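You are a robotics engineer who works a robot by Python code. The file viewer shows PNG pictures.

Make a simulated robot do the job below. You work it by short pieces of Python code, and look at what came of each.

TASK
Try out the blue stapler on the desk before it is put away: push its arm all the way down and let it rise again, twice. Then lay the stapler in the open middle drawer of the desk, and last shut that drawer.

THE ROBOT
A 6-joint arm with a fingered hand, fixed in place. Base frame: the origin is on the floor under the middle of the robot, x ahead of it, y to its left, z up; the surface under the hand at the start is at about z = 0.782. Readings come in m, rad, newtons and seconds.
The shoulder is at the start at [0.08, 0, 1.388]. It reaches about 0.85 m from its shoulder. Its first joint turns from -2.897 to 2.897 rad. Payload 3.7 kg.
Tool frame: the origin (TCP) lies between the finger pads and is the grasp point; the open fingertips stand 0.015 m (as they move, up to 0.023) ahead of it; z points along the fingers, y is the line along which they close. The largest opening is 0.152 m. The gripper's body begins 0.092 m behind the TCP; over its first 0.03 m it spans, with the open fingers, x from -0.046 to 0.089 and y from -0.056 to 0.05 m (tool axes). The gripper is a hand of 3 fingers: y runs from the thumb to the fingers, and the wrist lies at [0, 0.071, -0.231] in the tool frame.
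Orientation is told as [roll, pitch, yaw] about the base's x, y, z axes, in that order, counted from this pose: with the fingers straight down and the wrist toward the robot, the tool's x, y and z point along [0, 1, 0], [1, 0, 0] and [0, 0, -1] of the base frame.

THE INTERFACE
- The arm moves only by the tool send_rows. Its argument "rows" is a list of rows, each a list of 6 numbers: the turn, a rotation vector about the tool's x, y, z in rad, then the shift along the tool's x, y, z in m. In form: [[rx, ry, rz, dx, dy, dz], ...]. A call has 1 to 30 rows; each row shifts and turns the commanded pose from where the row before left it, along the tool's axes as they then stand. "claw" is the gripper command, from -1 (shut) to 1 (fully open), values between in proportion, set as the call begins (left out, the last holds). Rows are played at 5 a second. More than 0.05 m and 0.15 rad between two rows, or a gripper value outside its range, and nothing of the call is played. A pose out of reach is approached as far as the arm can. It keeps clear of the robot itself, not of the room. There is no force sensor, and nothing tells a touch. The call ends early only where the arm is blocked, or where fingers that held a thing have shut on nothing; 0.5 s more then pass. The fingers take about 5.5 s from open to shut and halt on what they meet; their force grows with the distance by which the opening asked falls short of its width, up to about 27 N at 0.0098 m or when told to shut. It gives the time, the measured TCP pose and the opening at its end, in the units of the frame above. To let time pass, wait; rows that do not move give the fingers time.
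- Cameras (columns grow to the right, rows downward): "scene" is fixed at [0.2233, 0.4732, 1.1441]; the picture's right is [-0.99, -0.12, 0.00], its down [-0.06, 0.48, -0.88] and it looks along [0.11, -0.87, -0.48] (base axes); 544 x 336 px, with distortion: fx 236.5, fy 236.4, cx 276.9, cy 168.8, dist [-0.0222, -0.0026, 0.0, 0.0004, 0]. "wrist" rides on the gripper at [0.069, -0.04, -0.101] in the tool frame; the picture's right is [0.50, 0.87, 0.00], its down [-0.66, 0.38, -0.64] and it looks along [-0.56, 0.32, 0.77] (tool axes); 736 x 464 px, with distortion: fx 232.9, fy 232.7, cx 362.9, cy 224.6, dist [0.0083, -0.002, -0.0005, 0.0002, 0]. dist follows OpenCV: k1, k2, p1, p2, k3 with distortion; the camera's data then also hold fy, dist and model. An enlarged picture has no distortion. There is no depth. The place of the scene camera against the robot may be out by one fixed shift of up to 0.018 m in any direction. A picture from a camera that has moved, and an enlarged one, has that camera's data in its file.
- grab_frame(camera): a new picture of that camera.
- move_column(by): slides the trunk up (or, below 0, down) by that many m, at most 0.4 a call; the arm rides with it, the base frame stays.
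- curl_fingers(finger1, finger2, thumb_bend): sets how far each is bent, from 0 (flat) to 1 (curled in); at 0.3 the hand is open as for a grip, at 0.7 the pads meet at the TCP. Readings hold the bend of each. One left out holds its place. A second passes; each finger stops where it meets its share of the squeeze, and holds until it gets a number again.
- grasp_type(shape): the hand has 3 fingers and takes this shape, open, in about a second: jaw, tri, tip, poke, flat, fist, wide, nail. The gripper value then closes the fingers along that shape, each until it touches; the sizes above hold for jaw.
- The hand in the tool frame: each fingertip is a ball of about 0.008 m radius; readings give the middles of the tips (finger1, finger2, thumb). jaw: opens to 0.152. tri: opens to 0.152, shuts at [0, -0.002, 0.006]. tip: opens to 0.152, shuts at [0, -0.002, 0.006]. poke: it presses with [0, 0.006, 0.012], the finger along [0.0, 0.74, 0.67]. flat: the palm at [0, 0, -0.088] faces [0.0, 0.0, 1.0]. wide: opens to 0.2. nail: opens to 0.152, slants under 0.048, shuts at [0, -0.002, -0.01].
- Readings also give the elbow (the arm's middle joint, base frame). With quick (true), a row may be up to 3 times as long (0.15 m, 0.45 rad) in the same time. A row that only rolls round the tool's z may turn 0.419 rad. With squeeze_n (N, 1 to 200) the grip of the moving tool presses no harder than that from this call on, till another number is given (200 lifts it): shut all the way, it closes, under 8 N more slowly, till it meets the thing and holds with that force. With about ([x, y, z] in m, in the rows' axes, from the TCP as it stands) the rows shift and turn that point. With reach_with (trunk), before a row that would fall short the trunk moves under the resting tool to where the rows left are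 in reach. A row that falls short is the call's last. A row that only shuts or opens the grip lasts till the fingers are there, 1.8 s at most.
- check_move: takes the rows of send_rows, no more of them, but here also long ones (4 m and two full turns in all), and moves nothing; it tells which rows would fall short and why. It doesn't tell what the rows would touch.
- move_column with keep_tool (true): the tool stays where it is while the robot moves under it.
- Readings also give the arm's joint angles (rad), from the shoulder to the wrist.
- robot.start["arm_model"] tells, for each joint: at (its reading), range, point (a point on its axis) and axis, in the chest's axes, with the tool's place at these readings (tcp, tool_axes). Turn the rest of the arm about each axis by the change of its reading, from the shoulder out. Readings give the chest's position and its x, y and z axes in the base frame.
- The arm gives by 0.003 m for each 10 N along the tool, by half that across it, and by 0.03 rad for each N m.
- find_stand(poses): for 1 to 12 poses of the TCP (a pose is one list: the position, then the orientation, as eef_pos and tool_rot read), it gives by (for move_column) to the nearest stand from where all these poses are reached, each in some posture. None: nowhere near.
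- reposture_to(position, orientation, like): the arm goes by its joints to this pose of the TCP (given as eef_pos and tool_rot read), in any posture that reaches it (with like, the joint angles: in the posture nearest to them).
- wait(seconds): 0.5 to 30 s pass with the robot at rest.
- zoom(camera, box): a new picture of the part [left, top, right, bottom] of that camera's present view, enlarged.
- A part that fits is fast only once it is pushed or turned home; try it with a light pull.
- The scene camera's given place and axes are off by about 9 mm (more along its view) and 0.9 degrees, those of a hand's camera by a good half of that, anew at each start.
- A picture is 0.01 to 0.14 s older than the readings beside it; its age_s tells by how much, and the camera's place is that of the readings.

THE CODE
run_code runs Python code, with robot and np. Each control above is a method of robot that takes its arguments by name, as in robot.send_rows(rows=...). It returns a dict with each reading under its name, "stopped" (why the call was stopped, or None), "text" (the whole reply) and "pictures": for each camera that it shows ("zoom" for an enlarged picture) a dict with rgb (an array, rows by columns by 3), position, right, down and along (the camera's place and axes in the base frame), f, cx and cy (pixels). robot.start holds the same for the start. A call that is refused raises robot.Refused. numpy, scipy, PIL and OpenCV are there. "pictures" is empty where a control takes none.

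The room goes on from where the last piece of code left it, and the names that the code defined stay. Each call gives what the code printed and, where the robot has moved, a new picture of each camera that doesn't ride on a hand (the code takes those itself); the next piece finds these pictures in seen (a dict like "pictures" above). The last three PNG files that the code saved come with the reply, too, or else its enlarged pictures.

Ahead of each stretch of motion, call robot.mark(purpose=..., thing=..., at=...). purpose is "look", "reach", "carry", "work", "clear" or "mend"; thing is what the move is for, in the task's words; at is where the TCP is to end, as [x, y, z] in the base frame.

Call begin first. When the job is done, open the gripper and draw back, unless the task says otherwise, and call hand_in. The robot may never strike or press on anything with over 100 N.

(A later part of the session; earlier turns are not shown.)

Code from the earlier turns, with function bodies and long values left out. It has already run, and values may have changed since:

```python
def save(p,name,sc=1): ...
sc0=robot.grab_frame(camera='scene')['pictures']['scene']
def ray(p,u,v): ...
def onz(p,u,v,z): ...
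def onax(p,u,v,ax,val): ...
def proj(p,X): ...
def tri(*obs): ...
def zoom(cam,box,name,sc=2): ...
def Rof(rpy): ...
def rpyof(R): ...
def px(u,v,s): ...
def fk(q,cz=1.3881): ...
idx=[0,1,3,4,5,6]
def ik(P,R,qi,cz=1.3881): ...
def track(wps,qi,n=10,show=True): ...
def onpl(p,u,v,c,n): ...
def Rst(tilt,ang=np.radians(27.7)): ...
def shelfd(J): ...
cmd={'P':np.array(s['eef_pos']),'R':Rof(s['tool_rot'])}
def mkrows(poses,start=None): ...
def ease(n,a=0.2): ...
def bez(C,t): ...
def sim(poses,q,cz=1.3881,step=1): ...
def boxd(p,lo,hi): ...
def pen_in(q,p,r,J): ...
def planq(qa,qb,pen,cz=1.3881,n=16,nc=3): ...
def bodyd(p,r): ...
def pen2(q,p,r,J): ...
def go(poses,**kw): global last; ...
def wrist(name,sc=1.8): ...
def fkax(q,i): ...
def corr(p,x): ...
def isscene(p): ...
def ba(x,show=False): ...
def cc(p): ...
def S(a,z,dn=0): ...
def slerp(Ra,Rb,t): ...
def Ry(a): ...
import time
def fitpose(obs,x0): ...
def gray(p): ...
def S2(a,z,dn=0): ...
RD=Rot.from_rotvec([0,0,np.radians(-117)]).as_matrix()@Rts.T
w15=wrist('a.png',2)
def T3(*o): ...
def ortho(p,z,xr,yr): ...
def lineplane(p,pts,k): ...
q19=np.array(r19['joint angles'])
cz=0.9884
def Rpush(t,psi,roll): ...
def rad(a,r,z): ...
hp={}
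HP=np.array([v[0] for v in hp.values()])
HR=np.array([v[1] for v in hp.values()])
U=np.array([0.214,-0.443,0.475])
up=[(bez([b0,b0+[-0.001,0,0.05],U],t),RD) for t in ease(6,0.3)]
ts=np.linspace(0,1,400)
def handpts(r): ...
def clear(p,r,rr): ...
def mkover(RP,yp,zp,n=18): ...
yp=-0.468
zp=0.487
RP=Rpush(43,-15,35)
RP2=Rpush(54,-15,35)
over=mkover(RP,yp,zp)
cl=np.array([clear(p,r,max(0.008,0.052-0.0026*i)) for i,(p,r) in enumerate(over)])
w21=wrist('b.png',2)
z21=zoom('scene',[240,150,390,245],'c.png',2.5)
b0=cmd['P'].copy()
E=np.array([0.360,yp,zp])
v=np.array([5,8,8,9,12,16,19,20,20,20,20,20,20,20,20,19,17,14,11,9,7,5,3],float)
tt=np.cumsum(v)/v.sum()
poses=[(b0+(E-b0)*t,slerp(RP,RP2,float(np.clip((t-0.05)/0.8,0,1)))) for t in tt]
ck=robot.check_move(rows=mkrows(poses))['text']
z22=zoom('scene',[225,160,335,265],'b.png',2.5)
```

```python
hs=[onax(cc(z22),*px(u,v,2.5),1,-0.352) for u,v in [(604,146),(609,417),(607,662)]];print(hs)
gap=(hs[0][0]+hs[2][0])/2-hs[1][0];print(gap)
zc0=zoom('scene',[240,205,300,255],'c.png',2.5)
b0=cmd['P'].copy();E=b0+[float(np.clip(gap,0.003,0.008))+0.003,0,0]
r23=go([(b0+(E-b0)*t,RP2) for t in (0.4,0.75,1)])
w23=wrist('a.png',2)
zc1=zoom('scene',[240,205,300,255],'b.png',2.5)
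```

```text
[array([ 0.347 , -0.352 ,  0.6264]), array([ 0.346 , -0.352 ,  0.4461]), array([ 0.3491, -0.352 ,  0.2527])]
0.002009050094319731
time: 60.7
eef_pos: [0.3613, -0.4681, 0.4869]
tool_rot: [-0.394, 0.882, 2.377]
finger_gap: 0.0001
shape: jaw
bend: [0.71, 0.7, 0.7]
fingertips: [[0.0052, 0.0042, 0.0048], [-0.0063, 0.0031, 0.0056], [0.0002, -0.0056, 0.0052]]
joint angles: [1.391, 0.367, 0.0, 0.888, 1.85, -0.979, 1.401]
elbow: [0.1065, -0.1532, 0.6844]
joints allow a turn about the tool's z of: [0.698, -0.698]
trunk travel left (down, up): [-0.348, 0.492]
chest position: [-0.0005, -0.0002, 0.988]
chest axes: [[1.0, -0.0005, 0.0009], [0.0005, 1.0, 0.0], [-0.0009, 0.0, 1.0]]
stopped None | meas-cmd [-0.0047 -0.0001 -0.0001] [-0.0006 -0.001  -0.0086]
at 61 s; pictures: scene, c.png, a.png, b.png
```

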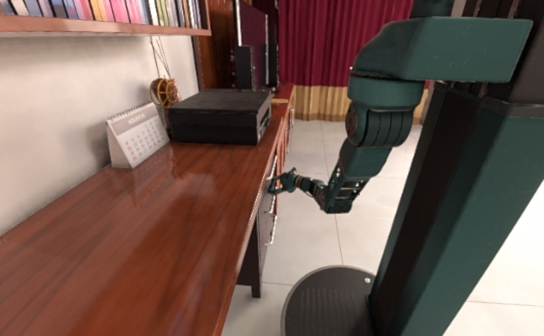

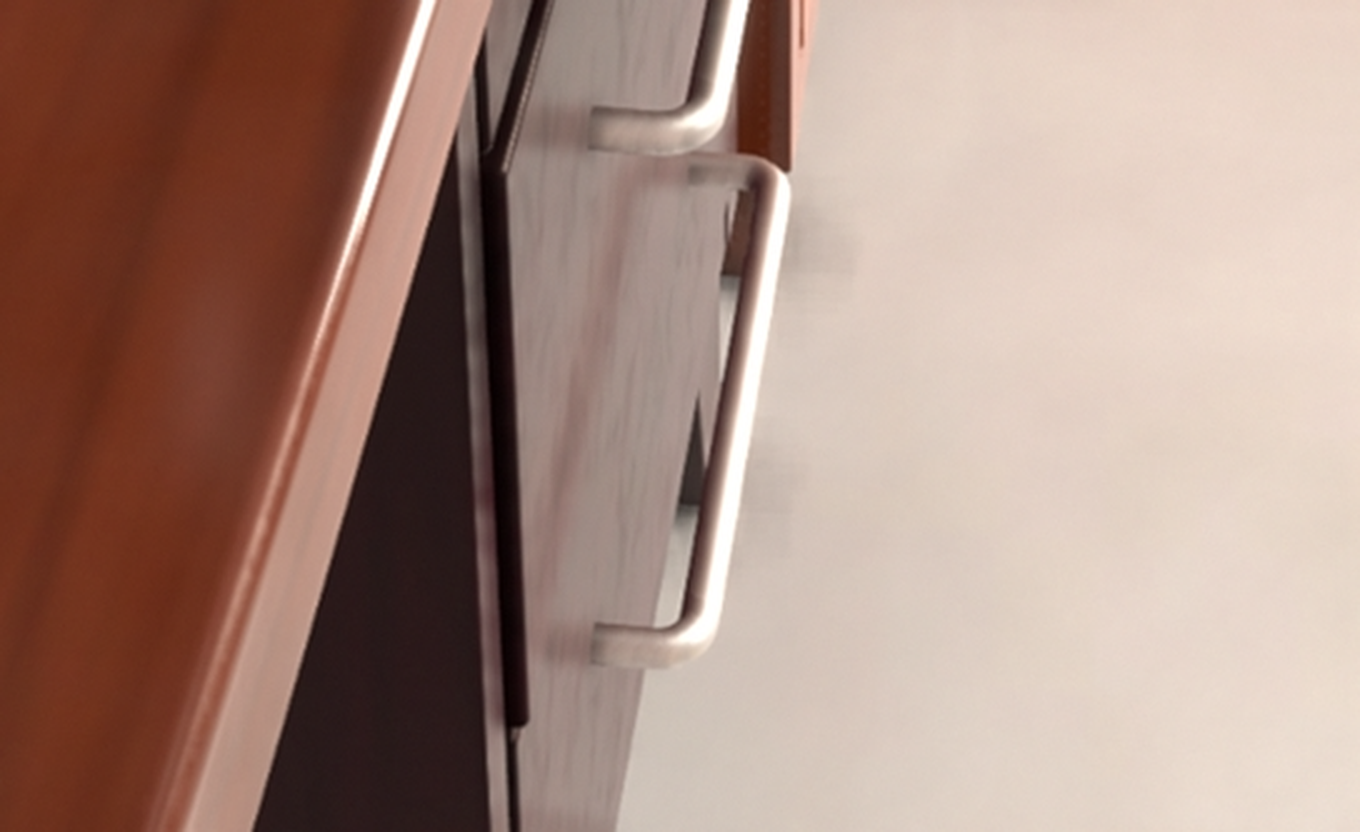

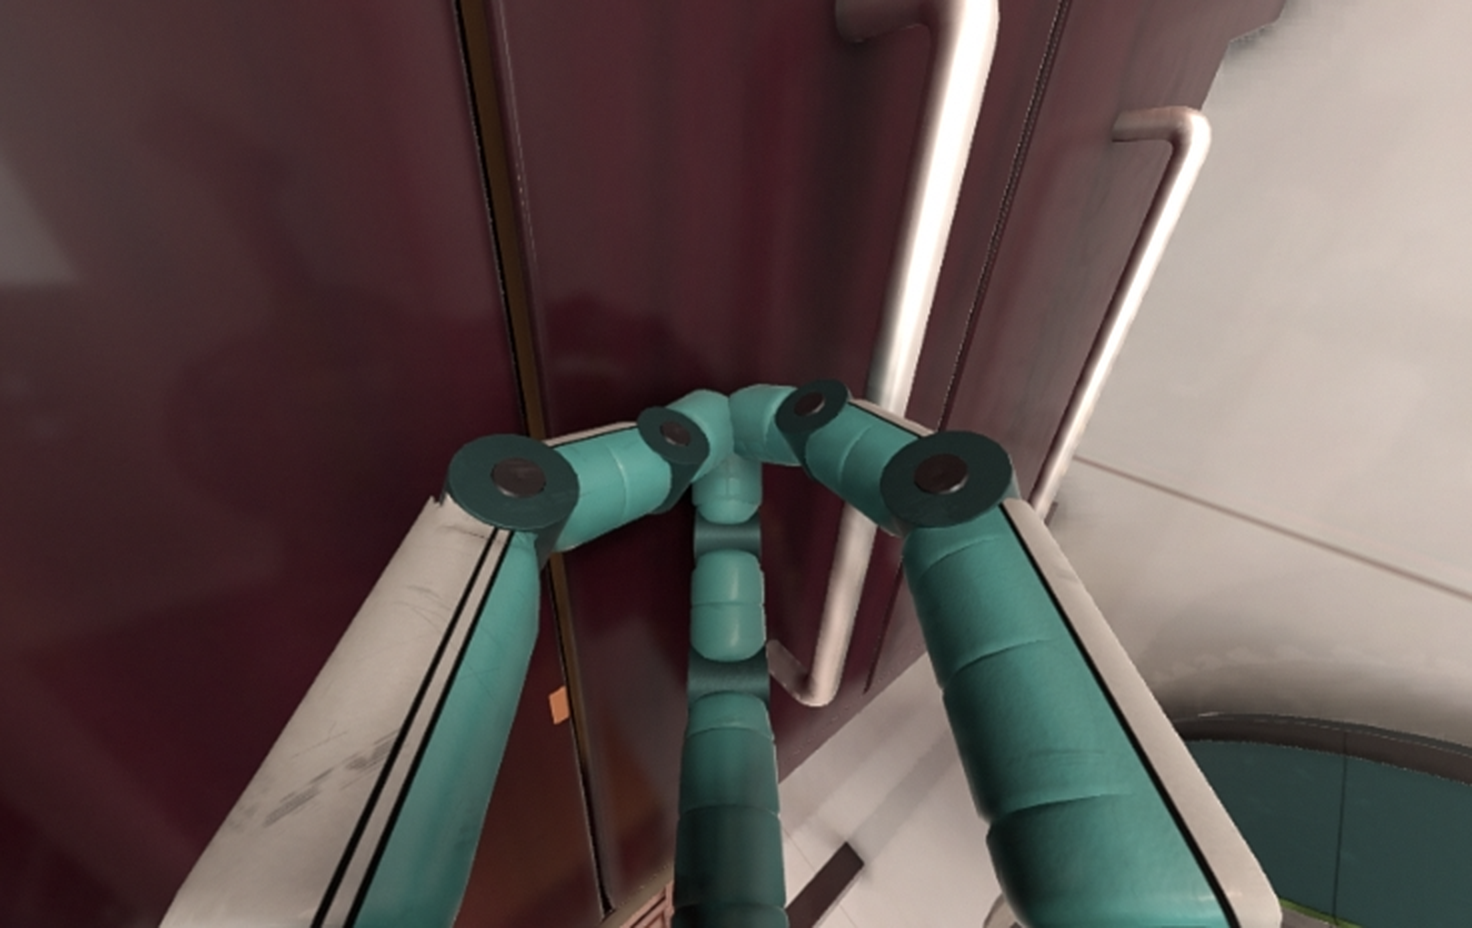

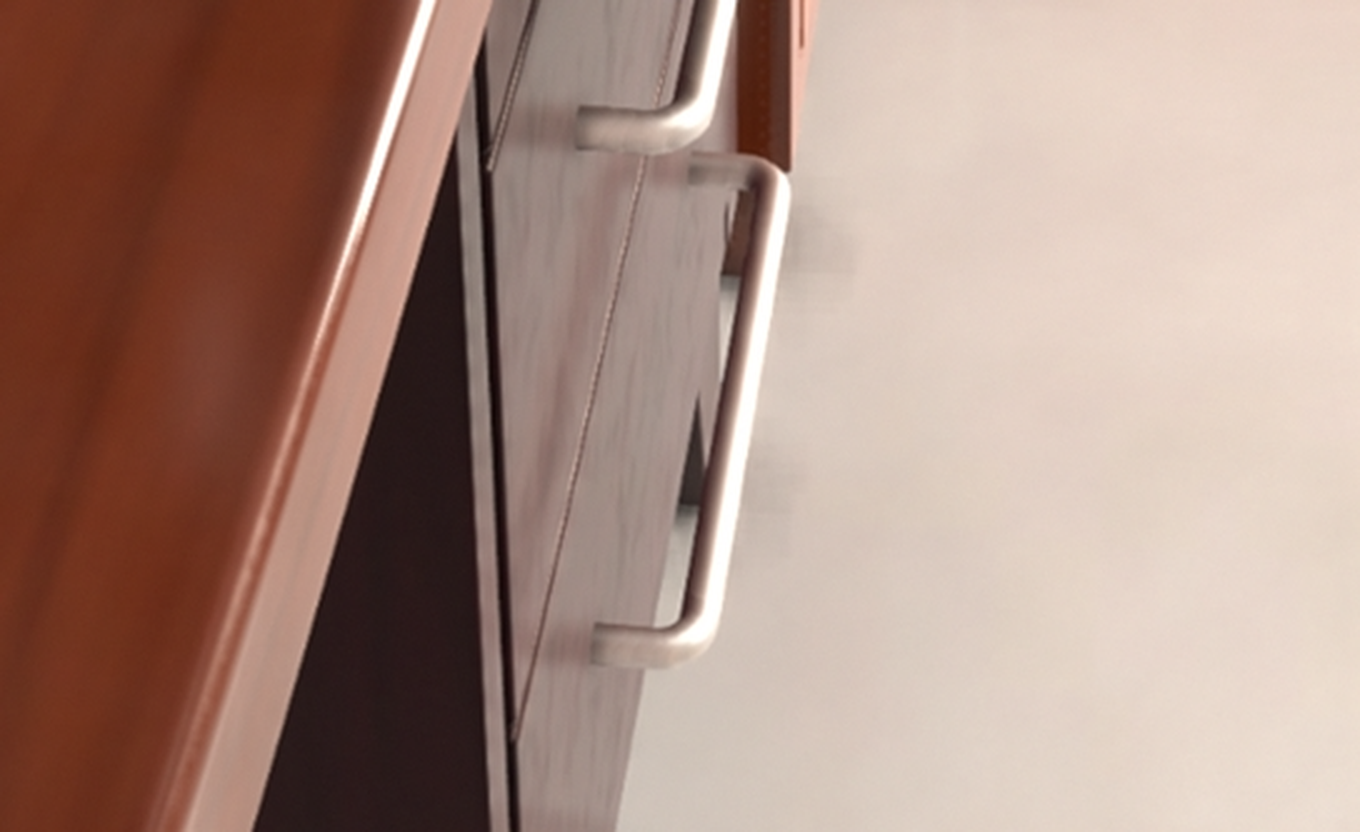

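```python
b0=cmd['P'].copy();F=np.array([0.19,-0.465,0.56])
poses=[(b0+(F-b0)*t,RP2) for t in ease(14,0.2)]
ck=robot.check_move(rows=mkrows(poses))['text'];print(ck);assert 'every row' in ck
robot.mark(purpose='clear',thing='middle drawer',at=F.tolist())
r24=go(poses,claw=1)
time.sleep(2)
w24=wrist('a.png',1.6)
zc2=zoom('scene',[240,205,300,255],'b.png',2.5)
save(robot.grab_frame(camera='scene')['pictures']['scene'],'c.png',2.5)
```

```text
every row is in reach
fingertips at the last pose, as now bent (base frame): [[0.19, -0.469, 0.552], [0.196, -0.459, 0.556], [0.197, -0.468, 0.561]]
time: 63.7
eef_pos: [0.1918, -0.4644, 0.5606]
tool_rot: [-0.392, 0.883, 2.387]
finger_gap: 0.1515
shape: jaw
bend: [0.3, 0.3, 0.3]
fingertips: [[0.0733, 0.0428, 0.0063], [-0.0732, 0.042, 0.0062], [0.0002, -0.0841, 0.0062]]
joint angles: [1.829, 0.311, 0.0, 1.267, 1.618, -1.374, 1.813]
elbow: [0.0437, -0.1338, 0.6772]
joints allow a turn about the tool's z of: [0.873, -1.047]
trunk travel left (down, up): [-0.348, 0.492]
chest position: [-0.0005, -0.0001, 0.9882]
chest axes: [[1.0, 0.0, 0.0001], [0.0, 1.0, 0.0001], [-0.0001, -0.0001, 1.0]]
stopped None | meas-cmd [0.0018 0.0006 0.0006] [-0.0022 -0.0008 -0.0001]
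at 64 s; pictures: scene, a.png, b.png, c.png
```

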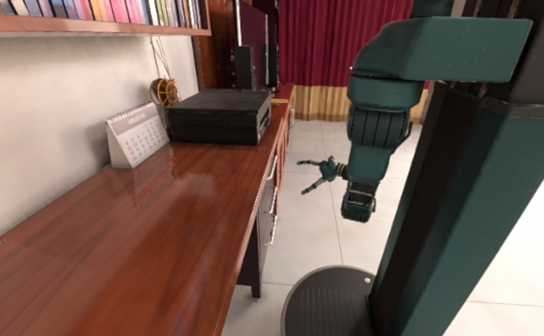

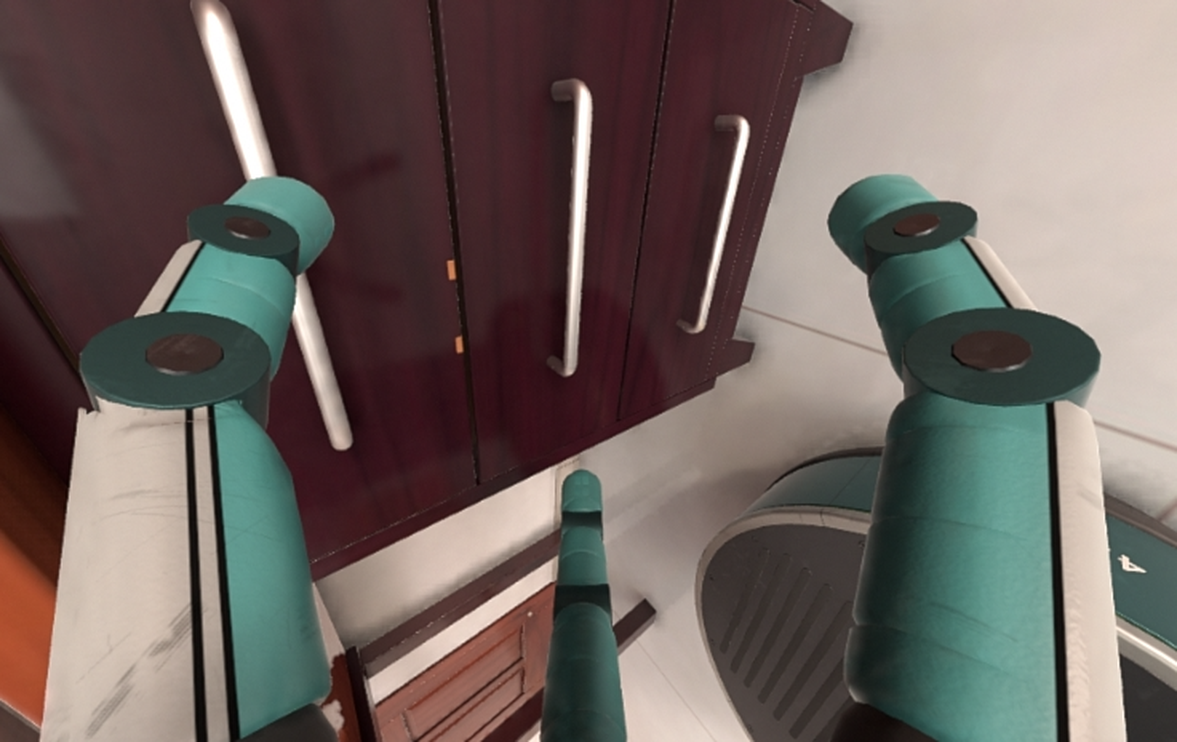

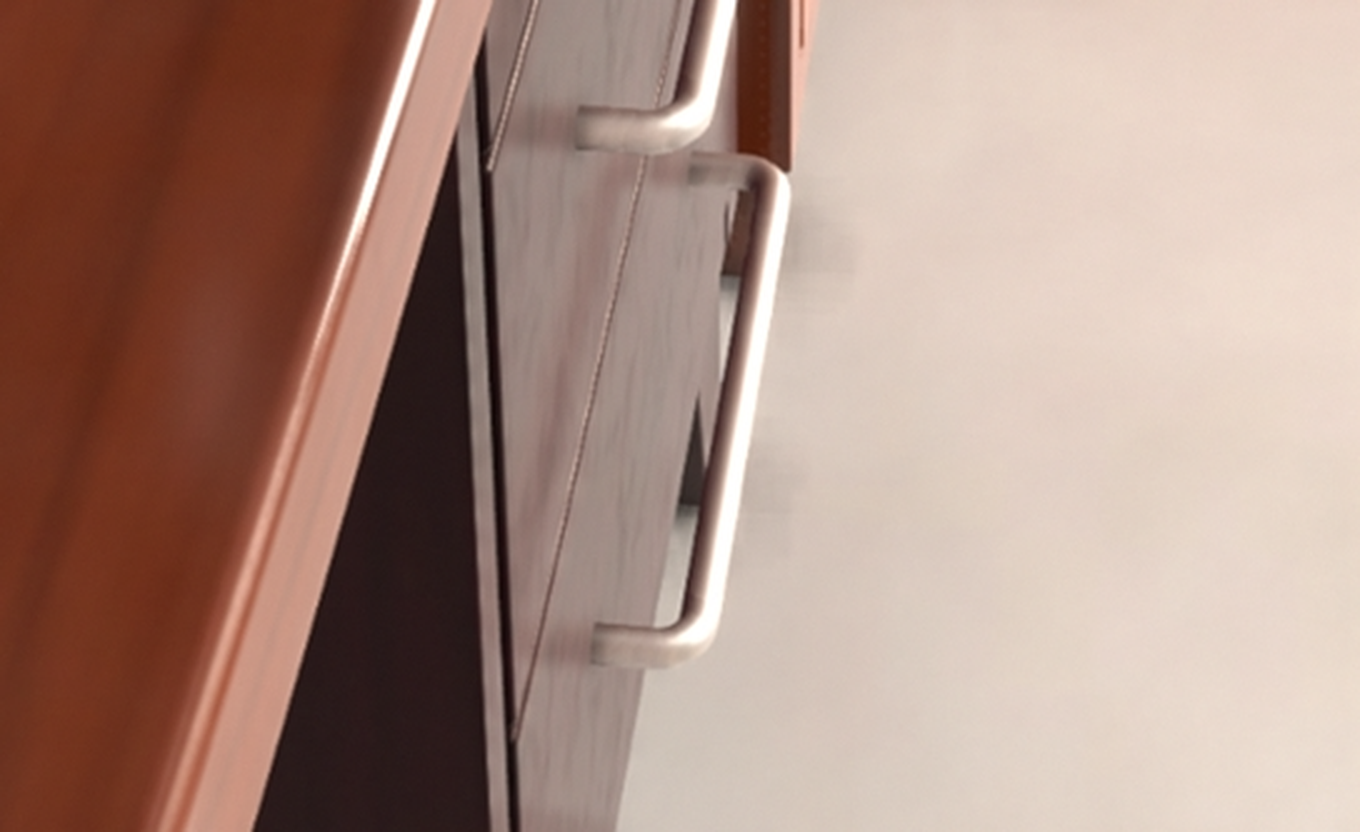

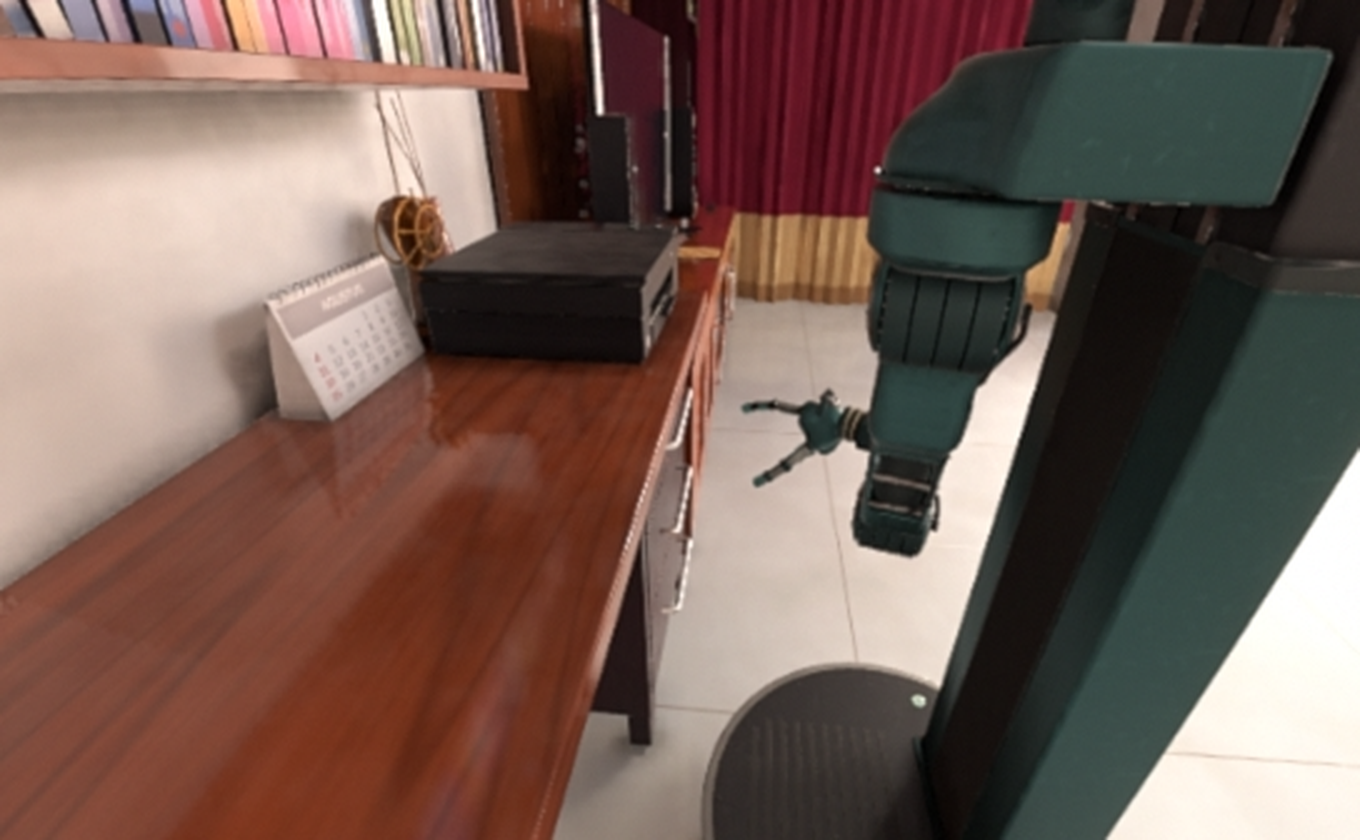

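Request:
hand_in()

```text
Handed in.
```

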